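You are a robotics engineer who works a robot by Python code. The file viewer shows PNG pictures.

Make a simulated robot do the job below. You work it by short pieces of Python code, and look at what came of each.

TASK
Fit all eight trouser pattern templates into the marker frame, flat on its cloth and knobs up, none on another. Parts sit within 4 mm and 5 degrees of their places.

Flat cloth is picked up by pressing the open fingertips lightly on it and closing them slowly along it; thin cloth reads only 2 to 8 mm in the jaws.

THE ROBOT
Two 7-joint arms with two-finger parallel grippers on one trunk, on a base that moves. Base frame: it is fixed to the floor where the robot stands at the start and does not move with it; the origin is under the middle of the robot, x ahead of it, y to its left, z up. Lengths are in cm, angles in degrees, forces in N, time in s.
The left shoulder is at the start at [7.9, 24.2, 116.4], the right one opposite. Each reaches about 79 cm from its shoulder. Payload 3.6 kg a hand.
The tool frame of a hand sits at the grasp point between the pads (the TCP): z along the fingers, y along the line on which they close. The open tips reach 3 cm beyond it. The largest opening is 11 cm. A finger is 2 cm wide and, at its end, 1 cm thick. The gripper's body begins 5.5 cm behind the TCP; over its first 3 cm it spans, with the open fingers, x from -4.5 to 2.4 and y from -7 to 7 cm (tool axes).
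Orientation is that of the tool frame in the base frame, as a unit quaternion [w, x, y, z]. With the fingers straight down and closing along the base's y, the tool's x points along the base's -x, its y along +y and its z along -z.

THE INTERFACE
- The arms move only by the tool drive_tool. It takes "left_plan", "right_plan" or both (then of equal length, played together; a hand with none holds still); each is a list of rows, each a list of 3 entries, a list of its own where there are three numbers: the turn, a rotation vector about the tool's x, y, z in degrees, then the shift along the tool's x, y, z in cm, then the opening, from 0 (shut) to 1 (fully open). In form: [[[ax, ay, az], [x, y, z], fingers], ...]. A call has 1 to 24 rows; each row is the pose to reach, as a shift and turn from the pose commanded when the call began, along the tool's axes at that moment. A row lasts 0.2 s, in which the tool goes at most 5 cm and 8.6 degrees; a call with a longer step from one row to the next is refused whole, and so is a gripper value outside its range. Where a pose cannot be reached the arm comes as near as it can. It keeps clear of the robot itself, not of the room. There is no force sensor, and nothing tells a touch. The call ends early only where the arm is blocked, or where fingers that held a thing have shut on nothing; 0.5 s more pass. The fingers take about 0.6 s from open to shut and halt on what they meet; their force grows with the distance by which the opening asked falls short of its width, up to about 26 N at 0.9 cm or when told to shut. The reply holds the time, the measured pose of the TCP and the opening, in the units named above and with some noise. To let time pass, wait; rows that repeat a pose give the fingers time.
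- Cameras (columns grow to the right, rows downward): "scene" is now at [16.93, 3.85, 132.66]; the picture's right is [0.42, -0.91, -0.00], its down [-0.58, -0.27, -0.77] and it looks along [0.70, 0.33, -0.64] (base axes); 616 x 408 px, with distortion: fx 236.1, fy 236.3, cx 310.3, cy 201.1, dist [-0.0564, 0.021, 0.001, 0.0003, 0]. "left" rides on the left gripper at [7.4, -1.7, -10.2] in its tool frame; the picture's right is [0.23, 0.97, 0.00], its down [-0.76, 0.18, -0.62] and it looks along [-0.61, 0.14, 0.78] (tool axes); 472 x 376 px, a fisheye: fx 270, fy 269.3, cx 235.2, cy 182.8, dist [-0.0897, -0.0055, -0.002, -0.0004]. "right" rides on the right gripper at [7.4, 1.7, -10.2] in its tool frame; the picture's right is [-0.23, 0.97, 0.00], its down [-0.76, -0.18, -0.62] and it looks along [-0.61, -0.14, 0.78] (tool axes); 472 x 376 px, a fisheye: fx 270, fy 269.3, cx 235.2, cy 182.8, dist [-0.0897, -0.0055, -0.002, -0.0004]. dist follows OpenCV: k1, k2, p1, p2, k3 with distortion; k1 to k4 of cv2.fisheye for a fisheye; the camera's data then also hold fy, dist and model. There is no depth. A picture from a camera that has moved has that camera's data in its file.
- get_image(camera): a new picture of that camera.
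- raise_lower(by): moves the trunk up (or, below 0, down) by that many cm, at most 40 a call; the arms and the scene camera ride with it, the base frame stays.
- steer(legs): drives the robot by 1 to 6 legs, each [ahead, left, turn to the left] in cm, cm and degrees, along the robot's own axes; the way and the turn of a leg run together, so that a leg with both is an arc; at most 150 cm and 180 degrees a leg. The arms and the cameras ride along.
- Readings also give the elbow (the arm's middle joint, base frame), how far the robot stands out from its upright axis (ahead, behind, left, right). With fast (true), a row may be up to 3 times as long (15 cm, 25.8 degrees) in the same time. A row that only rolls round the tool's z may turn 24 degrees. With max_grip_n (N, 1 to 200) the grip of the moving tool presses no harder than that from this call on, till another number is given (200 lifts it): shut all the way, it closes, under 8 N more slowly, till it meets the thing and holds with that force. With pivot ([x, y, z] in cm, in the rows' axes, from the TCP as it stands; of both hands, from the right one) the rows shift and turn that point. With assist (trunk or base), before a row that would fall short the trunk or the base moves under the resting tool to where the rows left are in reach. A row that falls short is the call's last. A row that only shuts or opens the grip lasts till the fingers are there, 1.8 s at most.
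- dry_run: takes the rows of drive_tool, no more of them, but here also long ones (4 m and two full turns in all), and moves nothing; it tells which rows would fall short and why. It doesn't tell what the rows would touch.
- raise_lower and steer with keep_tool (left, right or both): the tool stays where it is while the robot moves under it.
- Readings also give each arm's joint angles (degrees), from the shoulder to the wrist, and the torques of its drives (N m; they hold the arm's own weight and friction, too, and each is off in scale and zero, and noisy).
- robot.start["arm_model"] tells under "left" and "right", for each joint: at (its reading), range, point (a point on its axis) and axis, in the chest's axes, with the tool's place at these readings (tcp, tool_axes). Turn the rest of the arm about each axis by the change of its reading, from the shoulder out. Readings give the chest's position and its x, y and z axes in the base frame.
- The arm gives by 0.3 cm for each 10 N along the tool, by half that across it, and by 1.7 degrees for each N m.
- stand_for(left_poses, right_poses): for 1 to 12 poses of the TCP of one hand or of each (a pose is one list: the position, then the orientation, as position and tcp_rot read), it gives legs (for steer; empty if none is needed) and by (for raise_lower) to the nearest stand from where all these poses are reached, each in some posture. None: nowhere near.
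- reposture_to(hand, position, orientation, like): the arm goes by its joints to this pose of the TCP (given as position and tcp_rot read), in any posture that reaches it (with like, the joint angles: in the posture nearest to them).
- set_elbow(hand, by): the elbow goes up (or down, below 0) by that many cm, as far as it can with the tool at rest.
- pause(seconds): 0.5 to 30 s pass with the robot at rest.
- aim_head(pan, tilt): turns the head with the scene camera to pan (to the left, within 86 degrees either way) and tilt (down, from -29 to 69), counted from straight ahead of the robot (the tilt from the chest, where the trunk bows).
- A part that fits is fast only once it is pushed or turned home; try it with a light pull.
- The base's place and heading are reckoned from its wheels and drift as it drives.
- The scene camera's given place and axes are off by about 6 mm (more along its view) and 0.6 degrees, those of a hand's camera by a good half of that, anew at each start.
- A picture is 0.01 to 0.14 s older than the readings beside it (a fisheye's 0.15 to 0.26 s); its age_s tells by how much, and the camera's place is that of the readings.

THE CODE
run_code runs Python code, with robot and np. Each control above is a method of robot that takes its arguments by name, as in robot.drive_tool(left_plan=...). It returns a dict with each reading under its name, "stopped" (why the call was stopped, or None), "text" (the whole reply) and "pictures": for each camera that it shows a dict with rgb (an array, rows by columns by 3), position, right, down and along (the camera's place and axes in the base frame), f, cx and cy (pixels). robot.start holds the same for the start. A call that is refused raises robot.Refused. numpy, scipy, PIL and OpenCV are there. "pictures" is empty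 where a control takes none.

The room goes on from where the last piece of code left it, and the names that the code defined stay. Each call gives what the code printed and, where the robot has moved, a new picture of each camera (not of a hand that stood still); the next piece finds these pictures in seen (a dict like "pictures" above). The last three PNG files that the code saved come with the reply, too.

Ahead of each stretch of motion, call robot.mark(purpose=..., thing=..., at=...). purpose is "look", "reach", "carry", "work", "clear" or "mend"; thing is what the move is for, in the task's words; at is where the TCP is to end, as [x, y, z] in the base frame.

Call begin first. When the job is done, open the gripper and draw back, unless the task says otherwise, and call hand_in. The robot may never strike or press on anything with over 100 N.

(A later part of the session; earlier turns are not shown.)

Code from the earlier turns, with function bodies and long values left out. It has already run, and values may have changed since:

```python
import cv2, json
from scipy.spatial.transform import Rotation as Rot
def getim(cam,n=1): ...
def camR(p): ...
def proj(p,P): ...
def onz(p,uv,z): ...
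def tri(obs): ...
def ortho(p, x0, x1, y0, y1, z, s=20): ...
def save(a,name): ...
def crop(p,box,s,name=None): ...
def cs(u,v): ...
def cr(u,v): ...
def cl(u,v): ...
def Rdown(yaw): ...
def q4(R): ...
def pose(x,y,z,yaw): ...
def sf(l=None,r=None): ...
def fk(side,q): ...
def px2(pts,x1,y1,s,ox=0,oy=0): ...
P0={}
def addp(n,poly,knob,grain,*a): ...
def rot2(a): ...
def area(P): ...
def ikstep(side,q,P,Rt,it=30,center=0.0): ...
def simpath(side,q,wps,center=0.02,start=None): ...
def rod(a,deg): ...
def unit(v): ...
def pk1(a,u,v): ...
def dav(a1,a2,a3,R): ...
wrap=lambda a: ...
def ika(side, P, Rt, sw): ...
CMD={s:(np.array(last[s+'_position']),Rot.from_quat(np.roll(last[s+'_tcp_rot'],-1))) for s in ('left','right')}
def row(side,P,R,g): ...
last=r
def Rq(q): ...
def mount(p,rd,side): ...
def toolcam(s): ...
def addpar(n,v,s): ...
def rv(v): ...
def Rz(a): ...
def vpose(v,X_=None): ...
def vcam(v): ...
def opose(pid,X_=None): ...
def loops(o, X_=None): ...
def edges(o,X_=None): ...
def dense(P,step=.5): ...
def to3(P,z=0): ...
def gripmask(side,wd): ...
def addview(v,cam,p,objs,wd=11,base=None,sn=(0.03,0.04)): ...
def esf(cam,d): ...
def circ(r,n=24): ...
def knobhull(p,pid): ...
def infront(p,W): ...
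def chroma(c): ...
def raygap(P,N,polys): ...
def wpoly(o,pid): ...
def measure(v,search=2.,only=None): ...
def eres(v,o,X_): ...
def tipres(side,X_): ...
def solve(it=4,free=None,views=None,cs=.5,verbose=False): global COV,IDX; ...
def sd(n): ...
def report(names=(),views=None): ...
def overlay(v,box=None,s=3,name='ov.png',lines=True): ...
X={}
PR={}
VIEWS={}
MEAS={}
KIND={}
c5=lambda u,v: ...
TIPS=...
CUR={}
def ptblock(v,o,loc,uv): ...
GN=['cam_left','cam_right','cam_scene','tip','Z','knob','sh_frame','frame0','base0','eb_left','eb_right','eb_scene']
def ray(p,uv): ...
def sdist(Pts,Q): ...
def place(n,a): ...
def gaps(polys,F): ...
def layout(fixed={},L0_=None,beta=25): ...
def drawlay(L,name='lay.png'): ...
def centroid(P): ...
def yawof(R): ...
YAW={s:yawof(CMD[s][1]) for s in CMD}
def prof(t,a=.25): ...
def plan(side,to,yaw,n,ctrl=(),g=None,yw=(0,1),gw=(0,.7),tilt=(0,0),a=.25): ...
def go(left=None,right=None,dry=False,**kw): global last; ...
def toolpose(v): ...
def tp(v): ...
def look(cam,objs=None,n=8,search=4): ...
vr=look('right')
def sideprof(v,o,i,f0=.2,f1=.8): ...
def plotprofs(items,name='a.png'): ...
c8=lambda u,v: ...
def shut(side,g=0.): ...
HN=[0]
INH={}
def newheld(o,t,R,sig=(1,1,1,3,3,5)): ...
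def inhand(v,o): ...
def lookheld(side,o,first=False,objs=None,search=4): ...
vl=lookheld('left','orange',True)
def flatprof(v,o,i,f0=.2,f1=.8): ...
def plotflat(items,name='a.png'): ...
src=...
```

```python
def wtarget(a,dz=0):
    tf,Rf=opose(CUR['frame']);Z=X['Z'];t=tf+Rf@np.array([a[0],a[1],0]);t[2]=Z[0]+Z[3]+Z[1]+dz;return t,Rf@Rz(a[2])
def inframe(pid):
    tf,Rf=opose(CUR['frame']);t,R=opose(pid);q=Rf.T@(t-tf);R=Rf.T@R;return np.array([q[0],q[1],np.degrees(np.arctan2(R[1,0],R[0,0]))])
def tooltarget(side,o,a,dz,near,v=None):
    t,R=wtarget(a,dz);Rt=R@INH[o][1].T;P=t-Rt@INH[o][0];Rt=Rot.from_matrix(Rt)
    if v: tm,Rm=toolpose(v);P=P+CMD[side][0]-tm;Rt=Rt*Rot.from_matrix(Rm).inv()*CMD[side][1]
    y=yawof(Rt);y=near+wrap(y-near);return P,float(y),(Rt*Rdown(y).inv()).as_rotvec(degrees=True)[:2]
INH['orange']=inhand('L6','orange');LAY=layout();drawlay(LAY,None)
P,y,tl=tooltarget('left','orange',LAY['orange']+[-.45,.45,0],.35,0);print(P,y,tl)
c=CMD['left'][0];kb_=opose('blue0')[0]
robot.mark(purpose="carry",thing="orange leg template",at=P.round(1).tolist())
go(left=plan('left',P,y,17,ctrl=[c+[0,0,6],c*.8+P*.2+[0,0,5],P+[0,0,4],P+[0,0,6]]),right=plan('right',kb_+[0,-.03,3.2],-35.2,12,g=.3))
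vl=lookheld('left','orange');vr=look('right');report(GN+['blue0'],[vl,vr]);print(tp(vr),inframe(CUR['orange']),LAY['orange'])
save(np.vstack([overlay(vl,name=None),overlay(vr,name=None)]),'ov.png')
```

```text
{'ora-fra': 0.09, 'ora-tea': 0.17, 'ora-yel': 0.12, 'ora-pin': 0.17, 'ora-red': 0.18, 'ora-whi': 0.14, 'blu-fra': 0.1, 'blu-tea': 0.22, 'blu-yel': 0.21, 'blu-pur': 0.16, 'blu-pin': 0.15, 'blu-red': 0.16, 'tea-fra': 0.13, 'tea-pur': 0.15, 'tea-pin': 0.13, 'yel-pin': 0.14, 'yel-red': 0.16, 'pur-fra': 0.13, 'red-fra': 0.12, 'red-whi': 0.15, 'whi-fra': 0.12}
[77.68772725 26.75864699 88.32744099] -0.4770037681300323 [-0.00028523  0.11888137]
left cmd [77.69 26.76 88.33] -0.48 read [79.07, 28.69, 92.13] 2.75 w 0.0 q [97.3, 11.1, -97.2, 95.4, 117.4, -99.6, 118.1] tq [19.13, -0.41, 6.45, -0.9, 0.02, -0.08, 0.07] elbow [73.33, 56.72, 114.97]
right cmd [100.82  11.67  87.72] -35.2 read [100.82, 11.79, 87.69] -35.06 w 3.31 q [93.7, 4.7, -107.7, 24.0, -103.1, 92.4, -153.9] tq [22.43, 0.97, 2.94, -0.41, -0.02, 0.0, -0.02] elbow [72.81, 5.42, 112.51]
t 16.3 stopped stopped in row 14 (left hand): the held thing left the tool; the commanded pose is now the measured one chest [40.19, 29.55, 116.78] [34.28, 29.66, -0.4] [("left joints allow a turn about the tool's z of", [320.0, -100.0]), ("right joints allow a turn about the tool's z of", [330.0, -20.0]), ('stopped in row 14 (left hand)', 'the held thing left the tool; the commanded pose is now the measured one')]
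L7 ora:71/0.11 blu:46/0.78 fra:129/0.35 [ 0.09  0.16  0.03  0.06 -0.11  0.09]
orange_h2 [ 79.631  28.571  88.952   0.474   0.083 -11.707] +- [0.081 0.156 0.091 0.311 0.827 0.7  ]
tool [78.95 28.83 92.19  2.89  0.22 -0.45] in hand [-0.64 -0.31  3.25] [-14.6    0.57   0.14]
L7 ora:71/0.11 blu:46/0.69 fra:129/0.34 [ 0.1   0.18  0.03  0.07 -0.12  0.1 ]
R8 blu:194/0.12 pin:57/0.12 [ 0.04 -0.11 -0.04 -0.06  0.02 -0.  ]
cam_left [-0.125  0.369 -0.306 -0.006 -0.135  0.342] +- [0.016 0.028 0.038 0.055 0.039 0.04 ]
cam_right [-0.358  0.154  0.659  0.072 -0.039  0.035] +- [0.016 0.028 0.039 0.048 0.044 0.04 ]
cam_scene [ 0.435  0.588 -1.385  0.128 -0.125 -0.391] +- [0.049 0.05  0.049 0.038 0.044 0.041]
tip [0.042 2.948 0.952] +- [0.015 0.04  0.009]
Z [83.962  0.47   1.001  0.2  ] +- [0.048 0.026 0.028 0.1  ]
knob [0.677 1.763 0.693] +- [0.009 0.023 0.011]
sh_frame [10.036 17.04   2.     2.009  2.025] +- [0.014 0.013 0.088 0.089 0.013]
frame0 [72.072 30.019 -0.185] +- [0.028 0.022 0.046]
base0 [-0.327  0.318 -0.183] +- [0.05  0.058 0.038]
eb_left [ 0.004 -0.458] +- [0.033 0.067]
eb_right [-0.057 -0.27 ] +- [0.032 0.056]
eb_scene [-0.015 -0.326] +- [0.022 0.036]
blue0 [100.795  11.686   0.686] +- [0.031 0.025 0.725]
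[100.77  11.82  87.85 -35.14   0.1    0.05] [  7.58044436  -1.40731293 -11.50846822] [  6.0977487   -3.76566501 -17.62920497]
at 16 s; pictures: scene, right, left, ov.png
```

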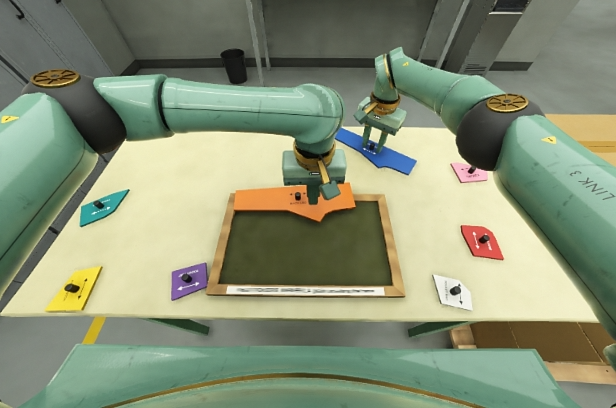

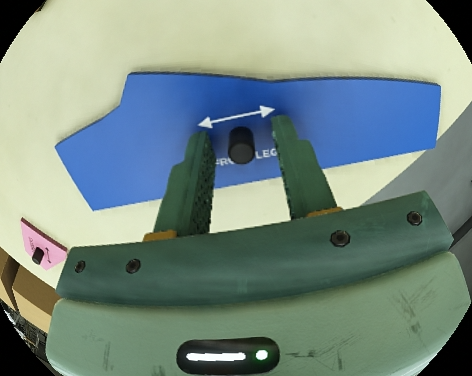

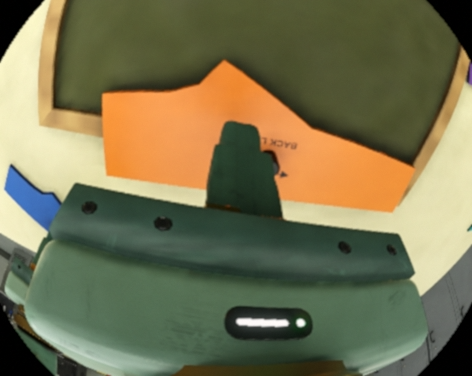

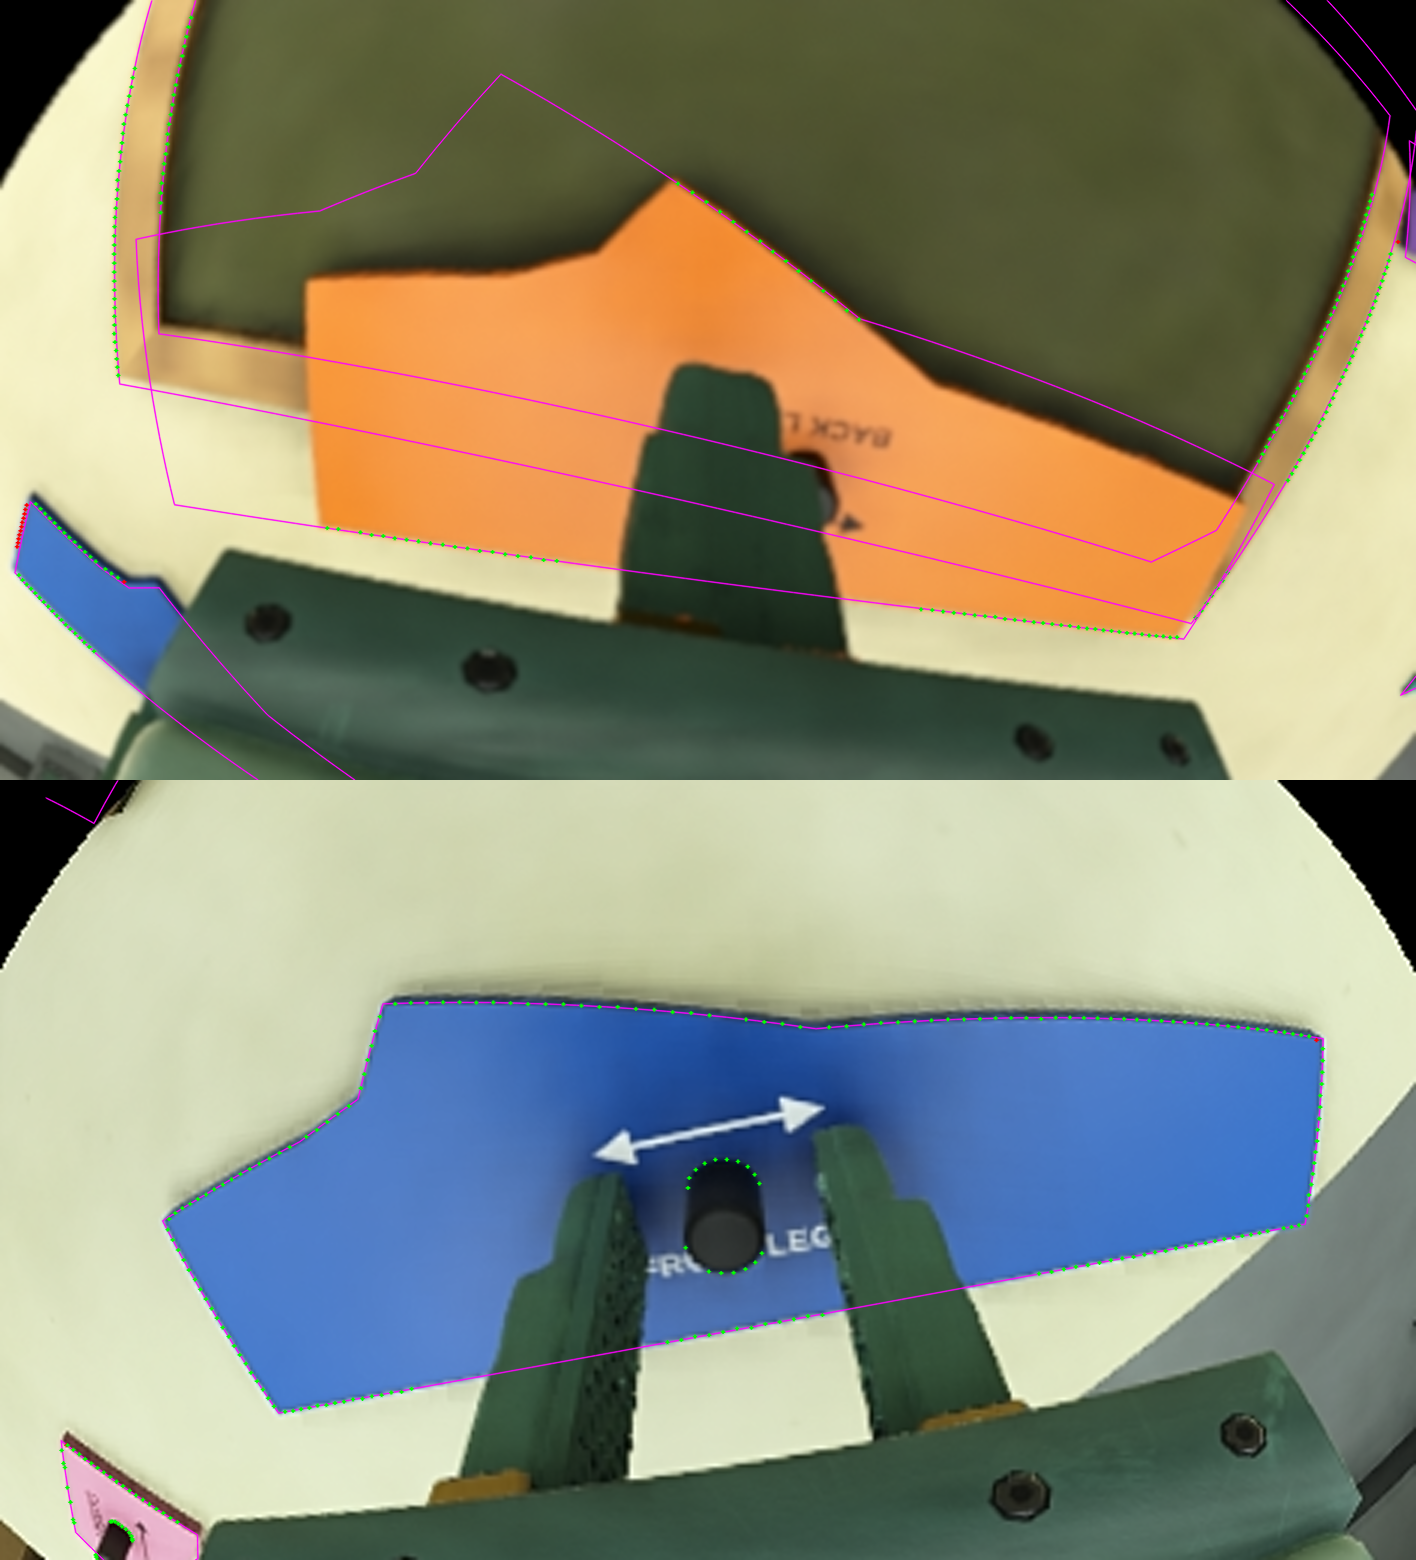

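```python
print(last['text'])
for o in list(P0)+['frame']: MEAS.pop(('L7',o),None)
solve(4)
vs=look('scene',search=0);ps=vcam(vs)
kk=onz(ps,[[297.5,198.5]],85.5)[0];print(kk)
pid=newheld('orange',kk,Rz(-16.3),(2,2,.4,5,5,10));VIEWS[vs]['objs']['orange']=pid;VIEWS['L7']['objs']['orange']=pid
addpar('vn_L7',np.zeros(6),[.3]*3+[.4]*3)
sh=loops('orange')[0][0]
EXTRA=[ptblock('L7','orange',(*sh[i],0),np.array(uv)/3-.33) for i,uv in[(0,(1177,637)),(1,(320,526)),(2,(306,280)),(5,(674,180)),(6,(935,383)),(7,(1246,503))]]+[ptblock('L7','frame',(10.04,-17.03,0),np.array((159,324))/3-.33),ptblock('L7','frame',(12.04,-19.03,0),np.array((117,375))/3-.33),ptblock(vs,'orange',(0,0,0),(297.5,198.5))]
solve(4,free=[pid,'vn_L7'],views=['x'])
for k in range(3):
    measure('L7',3 if k<2 else 1.5);measure(vs,2 if k<2 else 1.5);solve(3,free=[pid,'vn_L7','vn_'+vs],views=['L7',vs],cs=1);EXTRA=[]
solve(3);report(GN+[pid,'blue0'],['L7','R8',vs]);print(tp('L7'),tp('R8'))
overlay('L7');overlay(vs,(150,110,470,320),5,'b.png')
```

```text
t: 16.3
left_position: [79.07, 28.69, 92.13]
left_tcp_rot: [0.003, -0.024, 1.0, 0.002]
left_gripper_width: 0.0
left_joint angles: [97.3, 11.1, -97.2, 95.4, 117.4, -99.6, 118.1]
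left_joint torques: [19.13, -0.41, 6.45, -0.9, 0.02, -0.08, 0.07]
left_elbow: [73.33, 56.72, 114.97]
right_position: [100.82, 11.79, 87.69]
right_tcp_rot: [-0.001, 0.301, 0.953, 0.0]
right_gripper_width: 3.31
right_joint angles: [93.7, 4.7, -107.7, 24.0, -103.1, 92.4, -153.9]
right_joint torques: [22.43, 0.97, 2.94, -0.41, -0.02, 0.0, -0.02]
right_elbow: [72.81, 5.42, 112.51]
left joints allow a turn about the tool's z of: [320.0, -100.0]
right joints allow a turn about the tool's z of: [330.0, -20.0]
trunk travel left (down, up): [-28.1, 48.2]
robot x, y, heading: [34.28, 29.66, -0.4]
stands out: [71.9, 32.0, 32.9, 31.0]
chest position: [40.19, 29.55, 116.78]
chest axes: [[0.9862, -0.0021, -0.1657], [0.0021, 1.0, 0.0002], [0.1657, -0.0005, 0.9862]]
head pan, tilt: [0.1, 55.0]
stopped in row 14 (left hand): the held thing left the tool; the commanded pose is now the measured one
[82.12046159 32.23202434 85.5       ]
L7 ora:191/0.19 blu:45/0.12 fra:188/0.21 [ 0.53  0.44  0.07 -0.17  0.18  0.04]
R8 blu:194/0.11 pin:57/0.14 [ 0.05 -0.09 -0.02 -0.05  0.01  0.  ]
S9 ora:83/0.75 blu:70/0.12 tea:40/0.21 yel:52/0.06 pur:58/0.13 pin:32/0.13 red:48/0.11 whi:48/0.13 fra:186/0.16 [-0.01  0.   -0.    0.02 -0.01 -0.01]
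cam_left [-0.143  0.357 -0.344  0.049 -0.131  0.36 ] +- [0.017 0.029 0.038 0.06  0.042 0.039]
cam_right [-0.344  0.116  0.631  0.019 -0.038  0.014] +- [0.016 0.028 0.04  0.047 0.043 0.04 ]
cam_scene [ 0.371  0.601 -1.349  0.161 -0.117 -0.401] +- [0.047 0.046 0.046 0.035 0.041 0.038]
tip [0.063 3.    0.957] +- [0.015 0.04  0.009]
Z [84.046  0.473  0.993  0.2  ] +- [0.049 0.026 0.028 0.1  ]
knob [0.675 1.753 0.692] +- [0.009 0.021 0.01 ]
sh_frame [10.024 16.999  1.998  2.008  2.018] +- [0.012 0.013 0.088 0.089 0.011]
frame0 [72.09  30.082 -0.138] +- [0.027 0.023 0.044]
base0 [-0.207  0.389 -0.179] +- [0.049 0.056 0.036]
eb_left [ 0.013 -0.449] +- [0.032 0.066]
eb_right [-0.048 -0.268] +- [0.03  0.055]
eb_scene [-0.025 -0.306] +- [0.02  0.034]
orange_h3 [ 82.114  32.209  85.825   0.189  -3.308 -12.055] +- [0.038 0.031 0.049 0.114 0.214 0.682]
blue0 [100.774  11.771   0.724] +- [0.031 0.026 0.727]
[79.34 29.06 92.19  2.85 -0.01 -0.16] [100.79  11.84  87.88 -35.13   0.11   0.05]
at 16 s; pictures: ov.png, b.png
```

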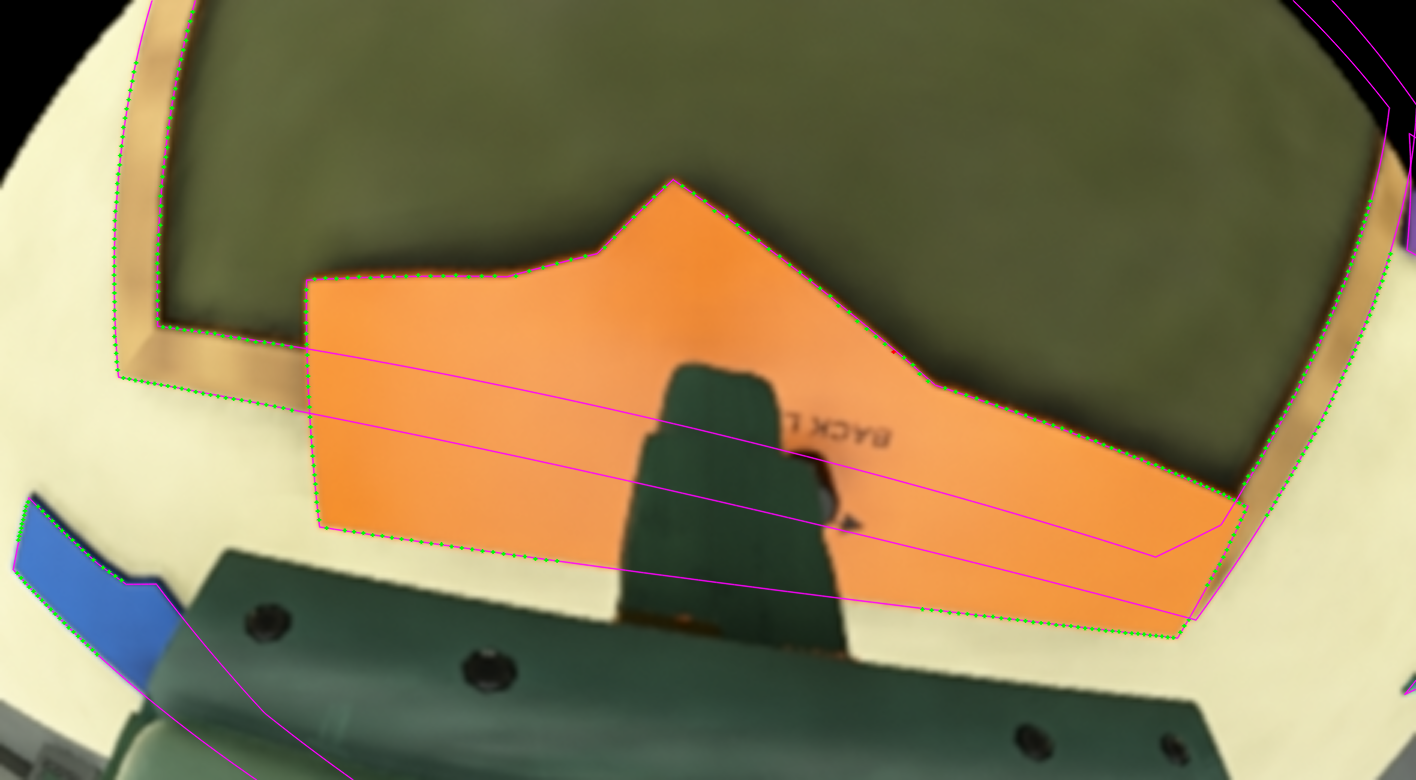

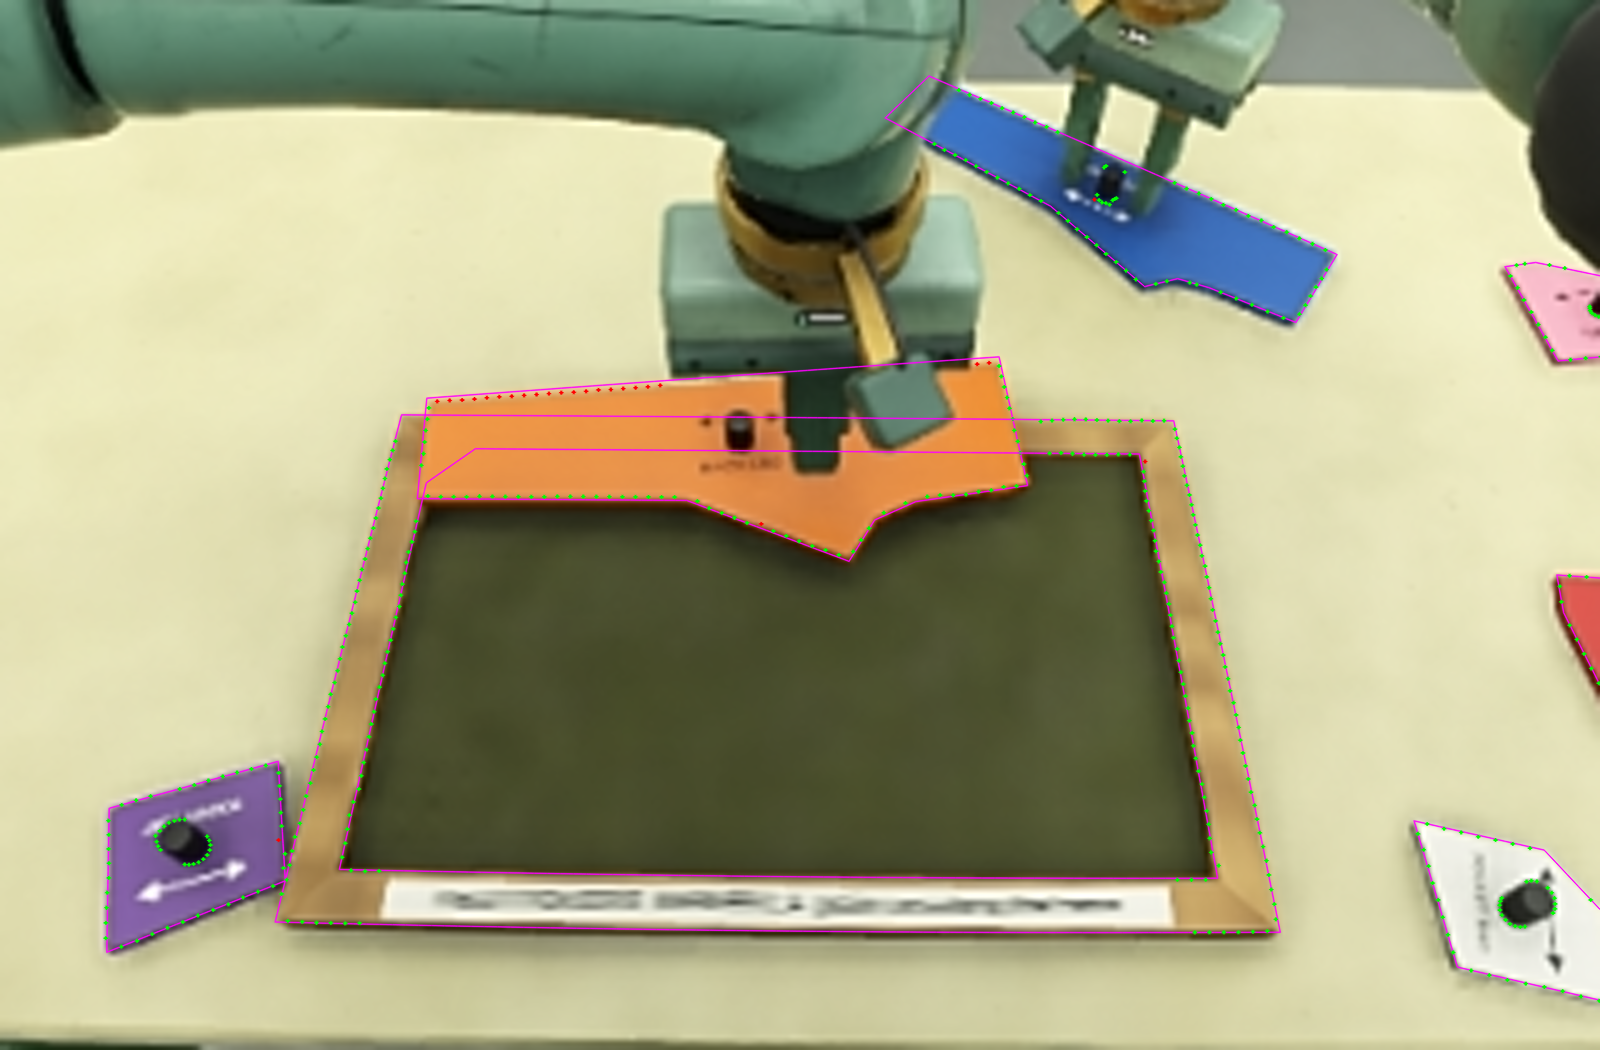

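```python
def dropview(v):
    for k in [k for k in MEAS if k[0]==v]: del MEAS[k]
    del VIEWS[v],X['vn_'+v],PR['vn_'+v]
a7=VIEWS['L7']['p'];a8=VIEWS['R8']['p']
dropview('L7');dropview('S9');dropview('R8');solve(3)
addpar('frame1',X['frame0'],1);KIND['frame1']='frame';CUR['frame']='frame1'
pid=newheld('orange',np.array([82.1,32.2,85.5]),Rz(-12),(2,2,.3,3,3,10))
vs=look('scene',search=0);vl=look('left',search=0);vr=look('right',search=0)
for a,b in((a7,VIEWS[vl]['p']),(a8,VIEWS[vr]['p'])): print(a['position'],b['position'],a['age_s'],b['age_s'],abs(a['rgb']-b['rgb']).mean())
for k in range(3):
    for v in(vs,vl,vr): measure(v,4 if k<2 else 1.5)
    solve(3,free=[pid,'frame1']+['vn_'+v for v in(vs,vl,vr)],views=[vs,vl,vr],cs=1)
solve(3);report(GN+[pid,'frame1','blue0'],[vs,vl,vr]);print(tp(vl),tp(vr))
overlay(vl);overlay(vs,(150,110,470,320),5,'b.png')
```

```text
[ 71.47  26.54 102.3 ] [ 71.47  26.54 102.3 ] 0.165 0.165 0.34005433
[95.68 17.58 98.11] [95.68 17.58 98.11] 0.247 0.247 2.61538
S10 ora:83/0.94 blu:69/0.11 tea:40/0.21 yel:51/0.08 pur:58/0.18 pin:32/0.07 red:48/0.15 whi:48/0.19 fra:184/0.20 [-0.02 -0.02  0.    0.03  0.01 -0.02]
L11 ora:191/0.18 blu:45/0.23 fra:189/0.30 [ 0.2   0.15  0.03  0.07 -0.12  0.1 ]
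R12 blu:197/0.14 pin:57/0.14 [ 0.03 -0.12 -0.05 -0.05  0.02 -0.  ]
cam_left [-0.131  0.397 -0.27   0.075 -0.132  0.353] +- [0.016 0.028 0.037 0.053 0.039 0.038]
cam_right [-0.347  0.155  0.65   0.078 -0.08   0.043] +- [0.016 0.027 0.039 0.047 0.043 0.04 ]
cam_scene [ 0.425  0.658 -1.408  0.155 -0.104 -0.364] +- [0.045 0.045 0.046 0.034 0.04  0.038]
tip [0.039 2.94  0.95 ] +- [0.015 0.04  0.009]
Z [83.951  0.473  0.991  0.2  ] +- [0.048 0.026 0.028 0.1  ]
knob [0.679 1.757 0.696] +- [0.009 0.022 0.01 ]
sh_frame [10.036 17.041  1.995  2.005  2.024] +- [0.012 0.013 0.088 0.088 0.011]
frame0 [72.05  30.034 -0.192] +- [0.027 0.021 0.045]
base0 [-0.36   0.366 -0.197] +- [0.047 0.054 0.035]
eb_left [ 0.01  -0.459] +- [0.032 0.066]
eb_right [-0.055 -0.265] +- [0.03  0.055]
eb_scene [-0.03  -0.312] +- [0.02  0.034]
orange_h4 [ 81.944  32.046  85.794   0.428  -3.599 -11.967] +- [0.034 0.025 0.045 0.09  0.198 0.68 ]
frame1 [71.985 29.986 -0.294] +- [0.03  0.023 0.062]
blue0 [100.779  11.686   0.677] +- [0.03  0.025 0.724]
[79.06 28.82 92.19  2.9   0.23 -0.46] [100.76  11.82  87.85 -35.13   0.11   0.06]
at 16 s; pictures: ov.png, b.png
```

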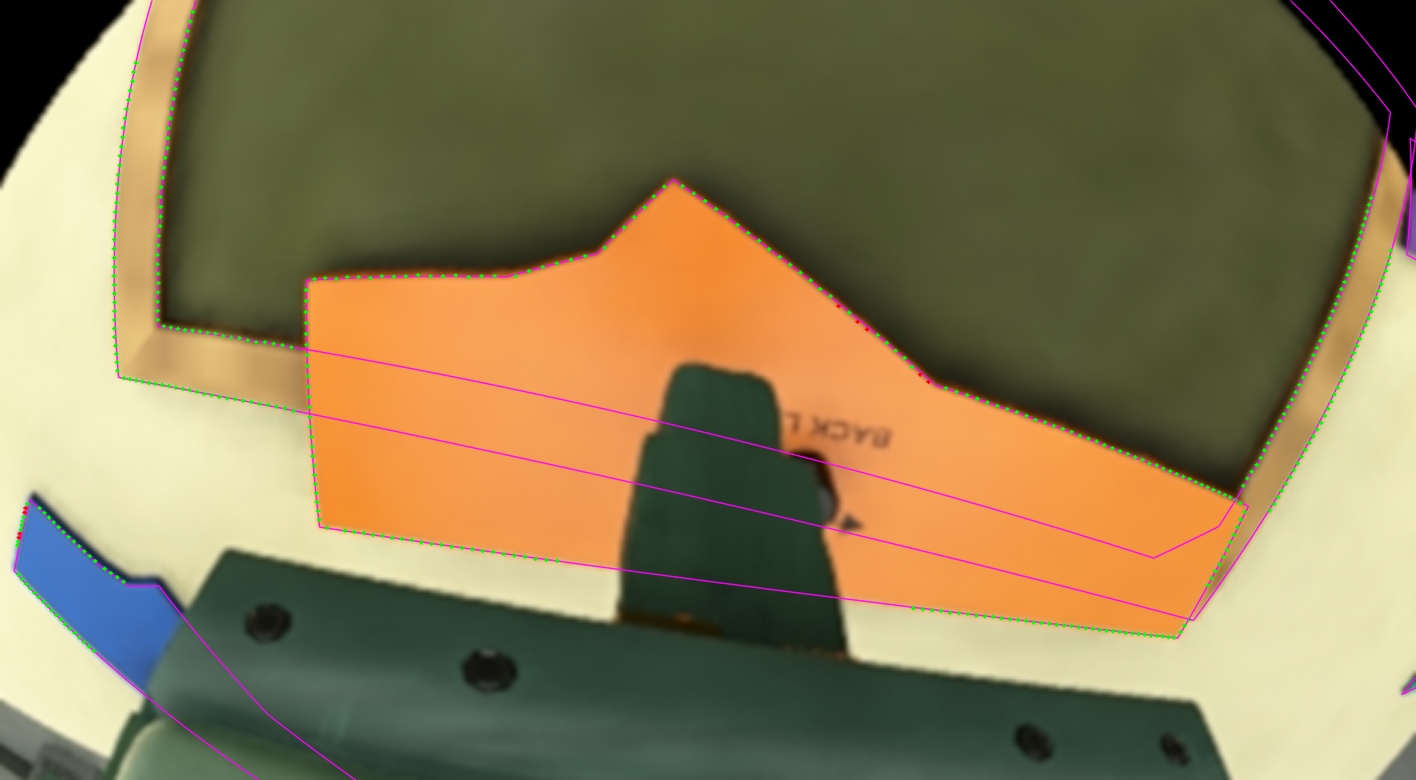

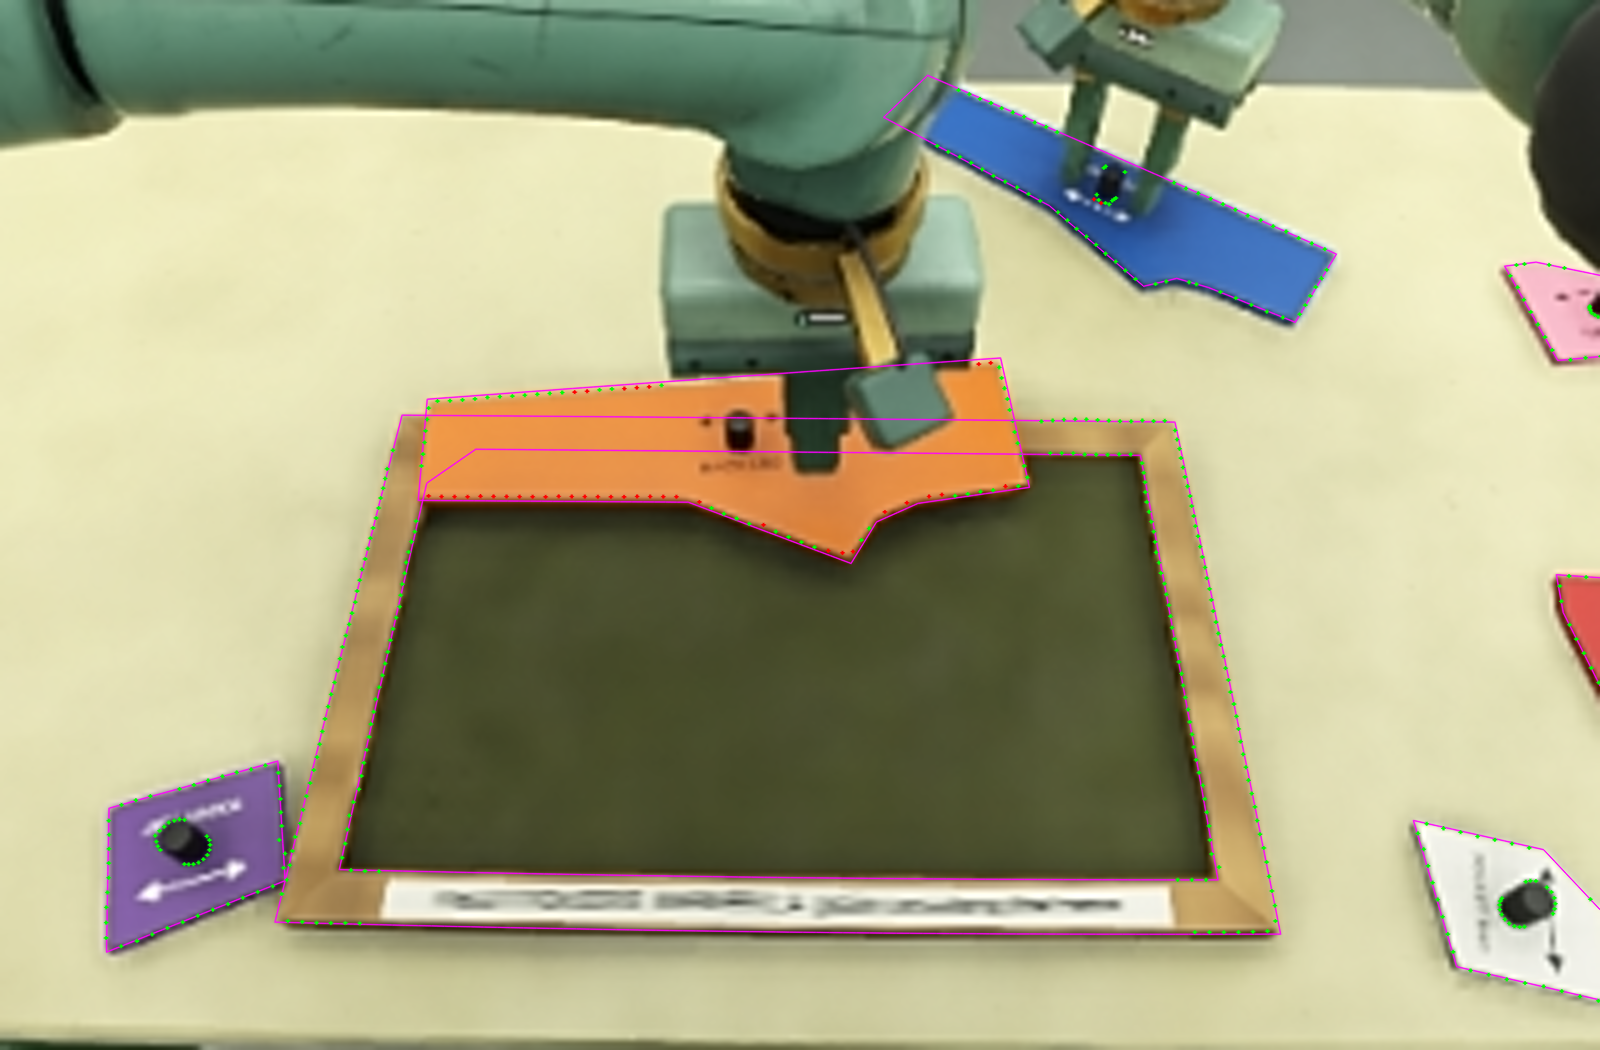

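```python
for v in(vs,vl,vr): dropview(v)
solve(3)
last=robot.pause(seconds=.5);print(last['text'])
addpar('frame1',X['frame0'],1)
pid=newheld('orange',np.array([82.1,32.2,85.5]),Rz(-12),(2,2,.3,3,3,10))
vs=look('scene',search=0);vl=look('left',search=0);vr=look('right',search=0)
for k in range(3):
    for v in(vs,vl,vr): measure(v,4 if k<2 else 1.5)
    solve(3,free=[pid,'frame1']+['vn_'+v for v in(vs,vl,vr)],views=[vs,vl,vr],cs=1)
solve(3);report(GN+[pid,'frame1','blue0'],[vs,vl,vr]);print(tp(vl),tp(vr))
overlay(vl)
```

```text
t: 16.8
left_position: [79.09, 28.72, 92.15]
left_tcp_rot: [0.002, -0.024, 1.0, 0.001]
left_gripper_width: 0.0
left_joint angles: [97.3, 11.2, -97.2, 95.3, 117.5, -99.5, 118.0]
left_joint torques: [18.32, 0.04, 6.73, -0.74, -0.02, -0.01, 0.04]
left_elbow: [73.33, 56.72, 114.97]
right_position: [100.83, 11.8, 87.7]
right_tcp_rot: [-0.001, 0.301, 0.953, 0.0]
right_gripper_width: 3.31
right_joint angles: [93.7, 4.7, -107.7, 24.1, -103.1, 92.4, -153.9]
right_joint torques: [21.86, 0.98, 2.72, -0.59, -0.02, 0.04, -0.07]
right_elbow: [72.81, 5.42, 112.51]
trunk travel left (down, up): [-28.1, 48.2]
robot x, y, heading: [34.28, 29.67, -0.4]
stands out: [71.9, 32.0, 33.0, 31.0]
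chest position: [40.19, 29.57, 116.78]
chest axes: [[0.9862, -0.0021, -0.1657], [0.0022, 1.0, 0.0], [0.1657, -0.0003, 0.9862]]
head pan, tilt: [0.1, 55.0]
S13 ora:85/0.29 blu:69/0.11 tea:40/0.16 yel:51/0.06 pur:57/0.11 pin:32/0.11 red:48/0.12 whi:48/0.14 fra:185/0.18 [-0.    0.01 -0.    0.02 -0.01 -0.  ]
L14 ora:187/0.17 blu:48/0.08 fra:192/0.26 [ 0.09  0.01  0.   -0.02 -0.06  0.  ]
R15 blu:198/0.13 pin:58/0.16 [ 0.04 -0.11 -0.03 -0.05  0.01  0.  ]
cam_left [-0.133  0.363 -0.322  0.033 -0.166  0.37 ] +- [0.016 0.028 0.037 0.052 0.038 0.037]
cam_right [-0.344  0.123  0.63   0.028 -0.055  0.037] +- [0.016 0.027 0.039 0.047 0.042 0.039]
cam_scene [ 0.34   0.614 -1.364  0.162 -0.091 -0.38 ] +- [0.044 0.045 0.046 0.034 0.039 0.037]
tip [0.057 2.985 0.956] +- [0.014 0.04  0.009]
Z [84.035  0.47   1.     0.2  ] +- [0.048 0.026 0.028 0.1  ]
knob [0.678 1.748 0.694] +- [0.009 0.022 0.01 ]
sh_frame [10.027 17.008  2.002  2.011  2.012] +- [0.012 0.013 0.089 0.089 0.011]
frame0 [72.065 30.091 -0.182] +- [0.027 0.021 0.045]
base0 [-0.254  0.413 -0.184] +- [0.047 0.054 0.035]
eb_left [ 0.014 -0.454] +- [0.032 0.066]
eb_right [-0.034 -0.266] +- [0.03  0.055]
eb_scene [-0.01  -0.306] +- [0.02  0.034]
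orange_h5 [ 82.065  32.169  85.717   0.057   0.35  -11.872] +- [0.033 0.025 0.045 0.084 0.173 0.68 ]
frame1 [72.062 30.087 -0.196] +- [0.029 0.023 0.06 ]
blue0 [100.765  11.759   0.684] +- [0.03  0.025 0.727]
[78.93 28.72 92.14  2.75  0.14 -0.17] [100.79  11.84  87.88 -35.14   0.1    0.03]
at 17 s; pictures: scene, ov.png
```

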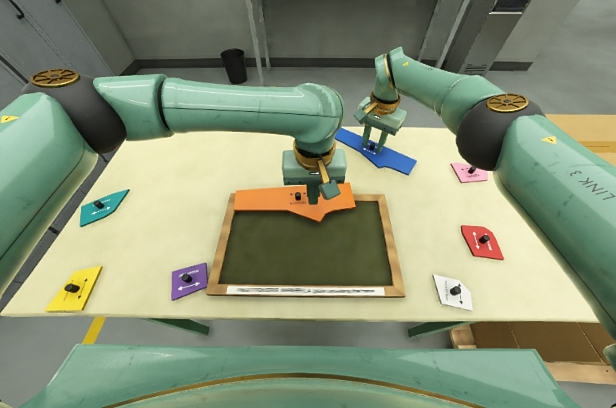

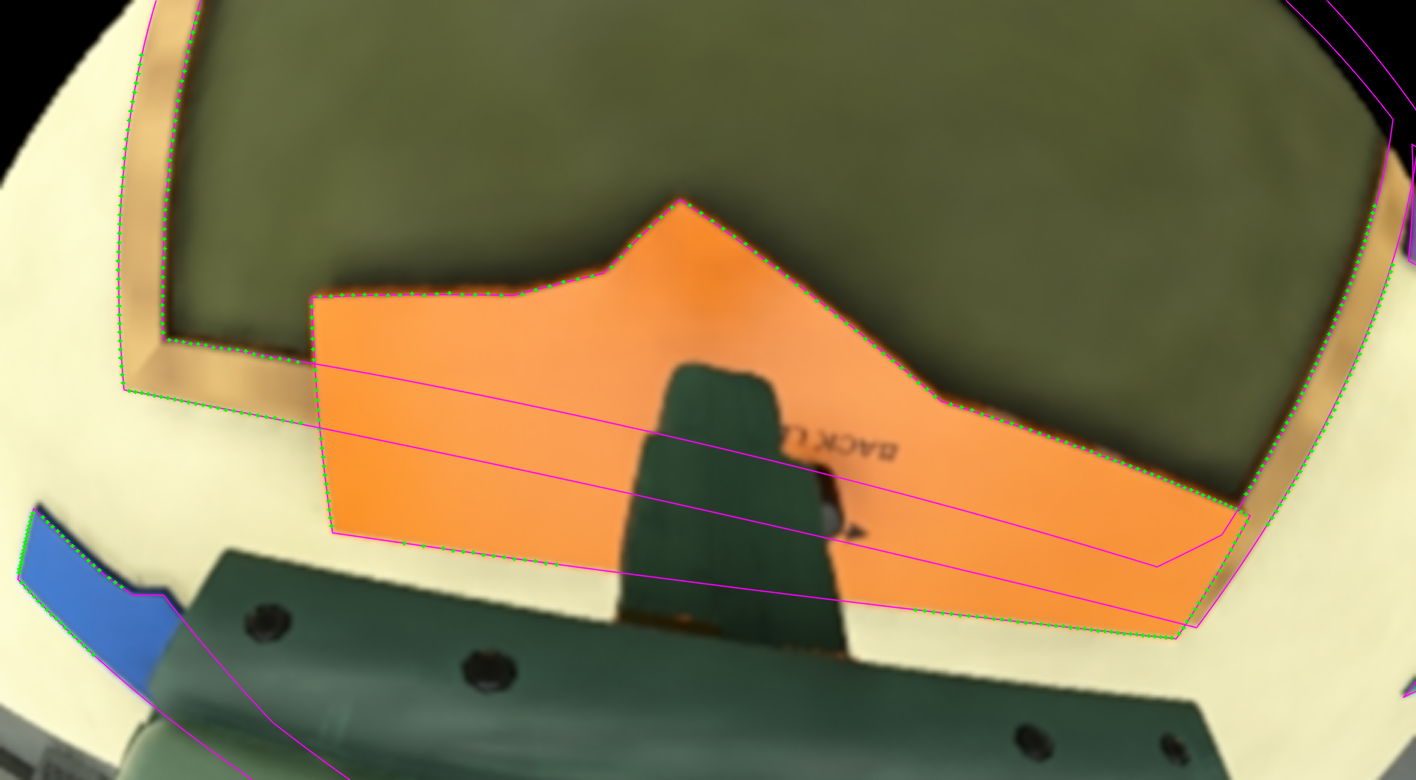

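```python
for v,V in VIEWS.items():
    if V['cam']!='scene': PR['vn_'+v]=(np.zeros(6),np.array([.1]*3+[.15]*3))
    V['objs']['frame']='frame0'
CUR['frame']='frame0'
src=src.replace("    addpar('vn_'+v,np.zeros(6),[sn[0]]*3+[sn[1]]*3)","    if cam!='scene': sn=(.1,.15)\n    addpar('vn_'+v,np.zeros(6),[sn[0]]*3+[sn[1]]*3)");exec(src)
for k in range(2):
    solve(3)
    for v in VIEWS: measure(v,1.5)
solve(3);report(GN+[pid,'blue0']);print([tp(v) for v in('L3','L4','L6',vl,'R5',vr)])
plotflat([(vl,'orange',6),(vl,'orange',5),(vl,'orange',2),(vl,'orange',1,.6,.95),(vl,'orange',0,.05,.3),(vl,'frame',0,.87,.97),(vl,'frame',1,.1,.5),(vl,'frame',6,.1,.5),(vl,'frame',3,.3,.7)])
```

```text
S2 ora:101/0.14 blu:85/0.13 tea:40/0.16 yel:52/0.03 pur:57/0.15 pin:42/0.02 red:47/0.15 whi:48/0.14 fra:288/0.14 [ 0.    0.01  0.   -0.    0.01 -0.  ]
R2 ora:69/0.11 blu:95/0.10 tea:15/0.19 pin:41/0.18 red:56/0.10 whi:61/0.11 fra:349/0.11 [ 0.13 -0.   -0.05  0.   -0.04 -0.05]
L2 ora:53/0.11 blu:44/0.35 tea:61/0.25 yel:23/0.04 pur:5/0.26 fra:178/0.11 [-0.01 -0.05  0.03 -0.02  0.01  0.02]
L3 ora:236/0.17 blu:23/0.17 tea:74/0.11 [-0.15 -0.03 -0.02 -0.03  0.1  -0.07]
L0 pur:57/0.33 pin:7/0.11 red:27/0.34 whi:38/0.38 fra:38/0.32 [-0.03 -0.    0.01  0.04 -0.02 -0.04]
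R0 ora:9/0.11 pur:20/0.15 red:52/0.19 whi:55/0.19 fra:95/0.10 [-0.01  0.08  0.07  0.13 -0.07 -0.03]
S1 ora:60/0.14 blu:32/0.14 tea:24/0.15 yel:29/0.16 pur:25/0.14 pin:32/0.14 red:41/0.16 whi:40/0.14 fra:181/0.15 [-0.01 -0.    0.02  0.02 -0.01  0.  ]
S0 ora:60/0.14 blu:46/0.15 tea:21/0.17 yel:23/0.14 pur:24/0.30 pin:38/0.15 red:42/0.15 whi:39/0.15 fra:185/0.16 [ 0.02 -0.   -0.01 -0.02 -0.   -0.  ]
L4 ora:214/0.10 [-0.1  -0.03  0.05 -0.    0.05  0.13]
R5 blu:199/0.10 pin:60/0.10 [-0.06  0.07 -0.1   0.03  0.06  0.03]
L6 ora:196/0.05 [-0.    0.    0.02  0.01 -0.01  0.  ]
S13 ora:85/0.16 blu:69/0.13 tea:40/0.16 yel:52/0.03 pur:57/0.15 pin:32/0.14 red:47/0.14 whi:48/0.14 fra:187/0.14 [-0.    0.   -0.    0.   -0.01 -0.  ]
L14 ora:187/0.18 blu:48/0.10 fra:193/0.25 [ 0.13  0.04  0.01 -0.07 -0.07 -0.05]
R15 blu:195/0.12 pin:57/0.15 [ 0.04 -0.12 -0.06 -0.04  0.07  0.02]
cam_left [-0.145  0.359 -0.306  0.088 -0.135  0.342] +- [0.025 0.04  0.063 0.1   0.079 0.075]
cam_right [-0.322  0.133  0.61   0.114 -0.107 -0.088] +- [0.028 0.04  0.061 0.104 0.091 0.074]
cam_scene [ 0.37   0.56  -1.311  0.115 -0.134 -0.432] +- [0.066 0.064 0.077 0.039 0.054 0.056]
tip [0.066 3.013 0.957] +- [0.018 0.046 0.009]
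Z [84.063  0.474  0.989  0.2  ] +- [0.082 0.026 0.029 0.1  ]
knob [0.676 1.741 0.693] +- [0.009 0.022 0.011]
sh_frame [10.013 16.986  2.001  2.01   2.007] +- [0.017 0.024 0.089 0.089 0.011]
frame0 [72.071 30.062 -0.108] +- [0.046 0.043 0.069]
base0 [-0.161  0.309 -0.154] +- [0.075 0.077 0.046]
eb_left [ 0.029 -0.435] +- [0.033 0.067]
eb_right [-0.03  -0.266] +- [0.03  0.055]
eb_scene [-0.006 -0.3  ] +- [0.02  0.034]
orange_h5 [ 82.086  32.16   85.724  -0.008   0.309 -11.889] +- [0.052 0.044 0.08  0.103 0.189 0.684]
blue0 [100.714  11.791   0.828] +- [0.063 0.056 0.732]
[array([ 97.43,  52.57, 101.46,  17.46,  -0.05,   0.04]), array([97.46, 52.31, 87.79, 17.5 , -0.04,  0.17]), array([97.54, 52.32, 87.79, 17.37, -0.04,  0.15]), array([78.97, 28.73, 92.15,  2.7 ,  0.09, -0.18]), array([100.72,  11.87,  97.08, -35.05,   0.06,  -0.05]), array([100.78,  11.82,  87.84, -35.12,   0.11,   0.09])]
at 17 s; pictures: a.png
```

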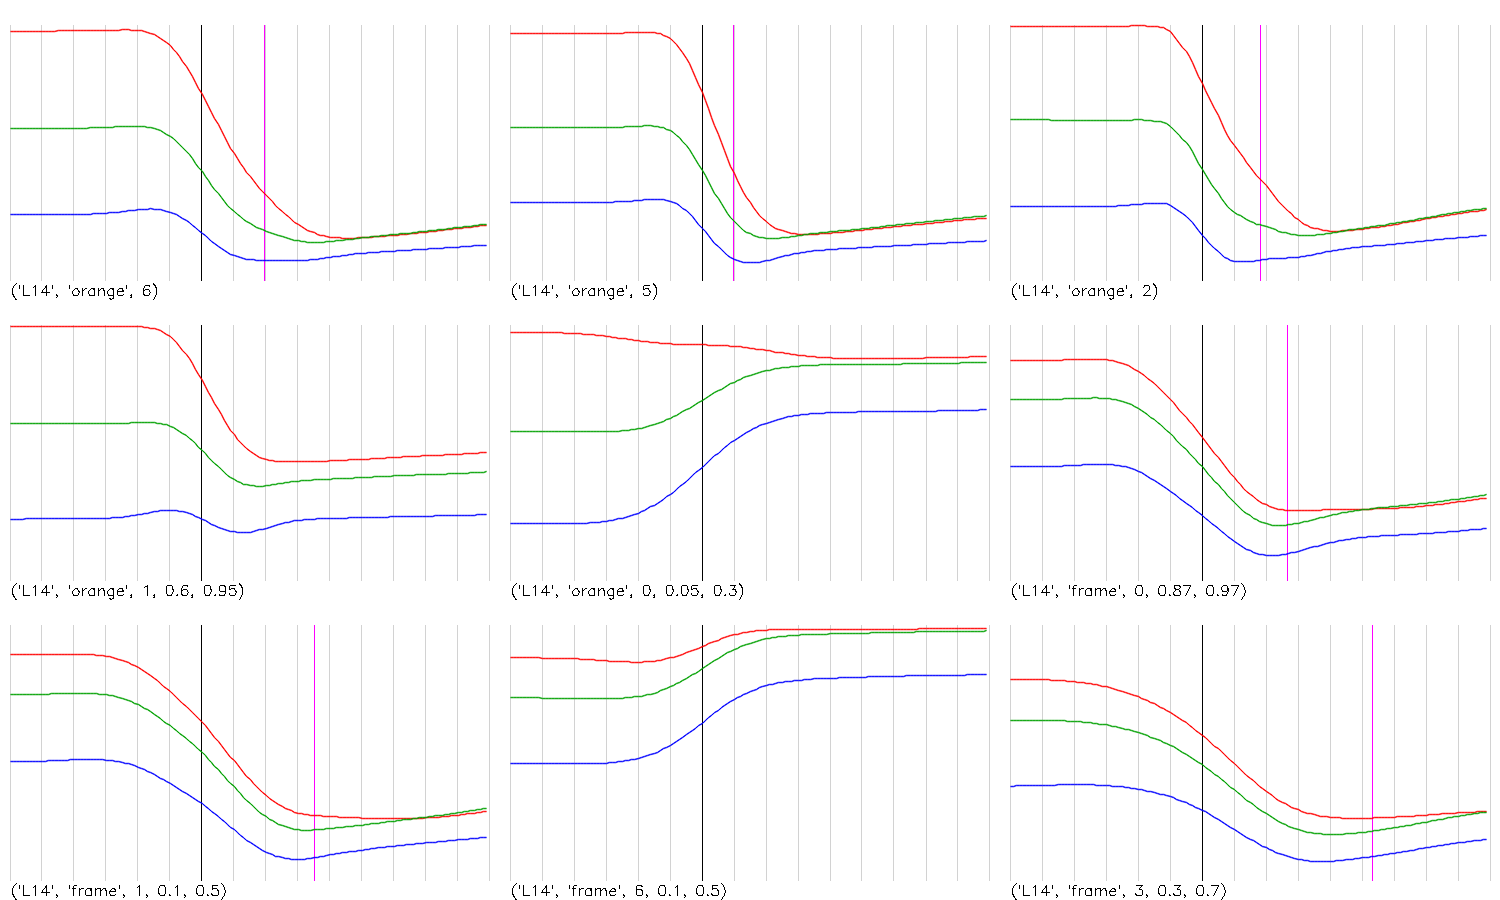

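```python
src=src.replace("img=p['rgb'].astype(np.float32);H,Wd","img=(255*(np.maximum(p['rgb'],0)/255)**GAM).astype(np.float32);H,Wd")
src=src.replace("M=np.c_[1-E0+max(k,0)*(E0-E1),E1]","M=np.c_[1-E0+max(k,0)**GAM*(E0-E1),E1]")
src=src.replace("Dd=D-DARK[None,:,None]*(E0-E1)","Dd=D-(255*(DARK/255)**GAM)[None,:,None]*(E0-E1)")
src=src.replace("                q=(rms+1.5)/(sd+1e-3)\n","                q=(rms+1.2)/(sd+1e-3);c=255*(np.maximum(c,0)/255)**(1/GAM)\n")
exec(src)
def refit(n=2,views=None):
    for k in range(n):
        for v in views or VIEWS: measure(v,1.5)
        solve(3)
for GAM in (1.6,2.2):
    refit();r=np.concatenate([eres(v,o,X) for v,o in MEAS]);print('GAM',GAM,len(r),1.48*np.median(abs(r)))
    report(['Z','knob','sh_frame','eb_left','eb_right','eb_scene',pid],['L4','L14','R15','S13'])
```

```text
GAM 1.6 5504 0.12743804485377647
L4 ora:215/0.10 [-0.11 -0.04  0.05 -0.    0.03  0.15]
L14 ora:185/0.12 blu:48/0.16 fra:192/0.26 [ 0.13  0.02 -0.   -0.06 -0.07  0.  ]
R15 blu:195/0.13 pin:72/0.13 [ 0.03 -0.11 -0.06 -0.04  0.06  0.04]
S13 ora:87/0.17 blu:67/0.11 tea:40/0.13 yel:52/0.08 pur:57/0.12 pin:34/0.10 red:47/0.10 whi:48/0.15 fra:188/0.18 [-0.    0.   -0.01  0.   -0.01 -0.  ]
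Z [84.065  0.473  0.99   0.2  ] +- [0.082 0.026 0.029 0.1  ]
knob [0.685 1.741 0.692] +- [0.009 0.022 0.01 ]
sh_frame [10.042 17.014  2.01   2.051  1.971] +- [0.017 0.024 0.088 0.091 0.011]
eb_left [ 0.082 -0.337] +- [0.032 0.066]
eb_right [ 0.011 -0.192] +- [0.03  0.055]
eb_scene [ 0.027 -0.241] +- [0.02  0.035]
orange_h5 [ 82.099  32.17   85.702  -0.052   0.338 -11.891] +- [0.052 0.044 0.08  0.101 0.189 0.684]
GAM 2.2 5503 0.09743304179057675
L4 ora:216/0.09 [-0.12 -0.04  0.04 -0.01 -0.01  0.15]
L14 ora:185/0.09 blu:47/0.22 fra:192/0.24 [ 0.14  0.01 -0.01 -0.05 -0.07 -0.  ]
R15 blu:195/0.09 pin:75/0.10 [ 0.01 -0.11 -0.04 -0.04  0.04  0.06]
S13 ora:87/0.20 blu:64/0.08 tea:41/0.11 yel:52/0.08 pur:57/0.13 pin:33/0.08 red:46/0.08 whi:48/0.12 fra:188/0.21 [-0.    0.   -0.01  0.   -0.01 -0.  ]
Z [84.06   0.474  0.989  0.2  ] +- [0.082 0.026 0.029 0.1  ]
knob [0.695 1.745 0.694] +- [0.009 0.022 0.011]
sh_frame [10.071 17.045  2.034  2.072  1.94 ] +- [0.017 0.024 0.088 0.09  0.011]
eb_left [ 0.134 -0.245] +- [0.033 0.068]
eb_right [ 0.042 -0.136] +- [0.03  0.056]
eb_scene [ 0.048 -0.189] +- [0.02  0.035]
orange_h5 [ 82.134  32.17   85.667  -0.061   0.375 -11.928] +- [0.052 0.044 0.08  0.101 0.189 0.683]
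at 17 s; pictures: none, as the robot has not moved
```

```python
def resync(side,v):
    t,R=toolpose(v);R=Rot.from_matrix(R);CMD[side]=(t,R);YAW[side]=YAW[side]+float(wrap(yawof(R)-YAW[side]))
resync('left','L14')
k=opose(CUR['orange'])[0];P=np.array([k[0],k[1],85.6+3.15])
robot.mark(purpose="mend",thing="orange leg template",at=P.round(1).tolist())
go(left=plan('left',P,5.5,7,ctrl=[P+[0,0,4],P+[0,0,3]],g=.3,gw=(0,.4)))
vl=look('left');report([CUR['orange'],'Z'],[vl]);print(tp(vl),inhand(vl,'orange')[0]);overlay(vl)
```

```text
left cmd [82.13 32.17 88.75] 5.5 read [82.11, 32.1, 88.63] 5.73 w 3.32 q [93.0, 15.5, -97.6, 91.3, 112.9, -97.1, 112.0] tq [17.64, -0.45, 5.86, -0.31, 0.34, 0.17, 0.08] elbow [72.74, 59.16, 112.7]
t 18.5 stopped None chest [40.18, 29.57, 116.79] [34.28, 29.67, -0.4] [("left joints allow a turn about the tool's z of", [300.0, -90.0])]
L16 ora:194/0.11 blu:26/0.27 fra:99/0.24 [ 0.02 -0.    0.21 -0.09 -0.08 -0.39]
orange_h5 [ 82.121  32.181  85.633  -0.108   0.352 -11.926] +- [0.049 0.041 0.077 0.08  0.152 0.681]
Z [84.021  0.474  0.989  0.2  ] +- [0.08  0.026 0.028 0.1  ]
[82.08 32.21 88.9   5.35  0.04 -0.04] [-0.03142286 -0.03888945  3.26506294]
at 18 s; pictures: scene, left, ov.png
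```

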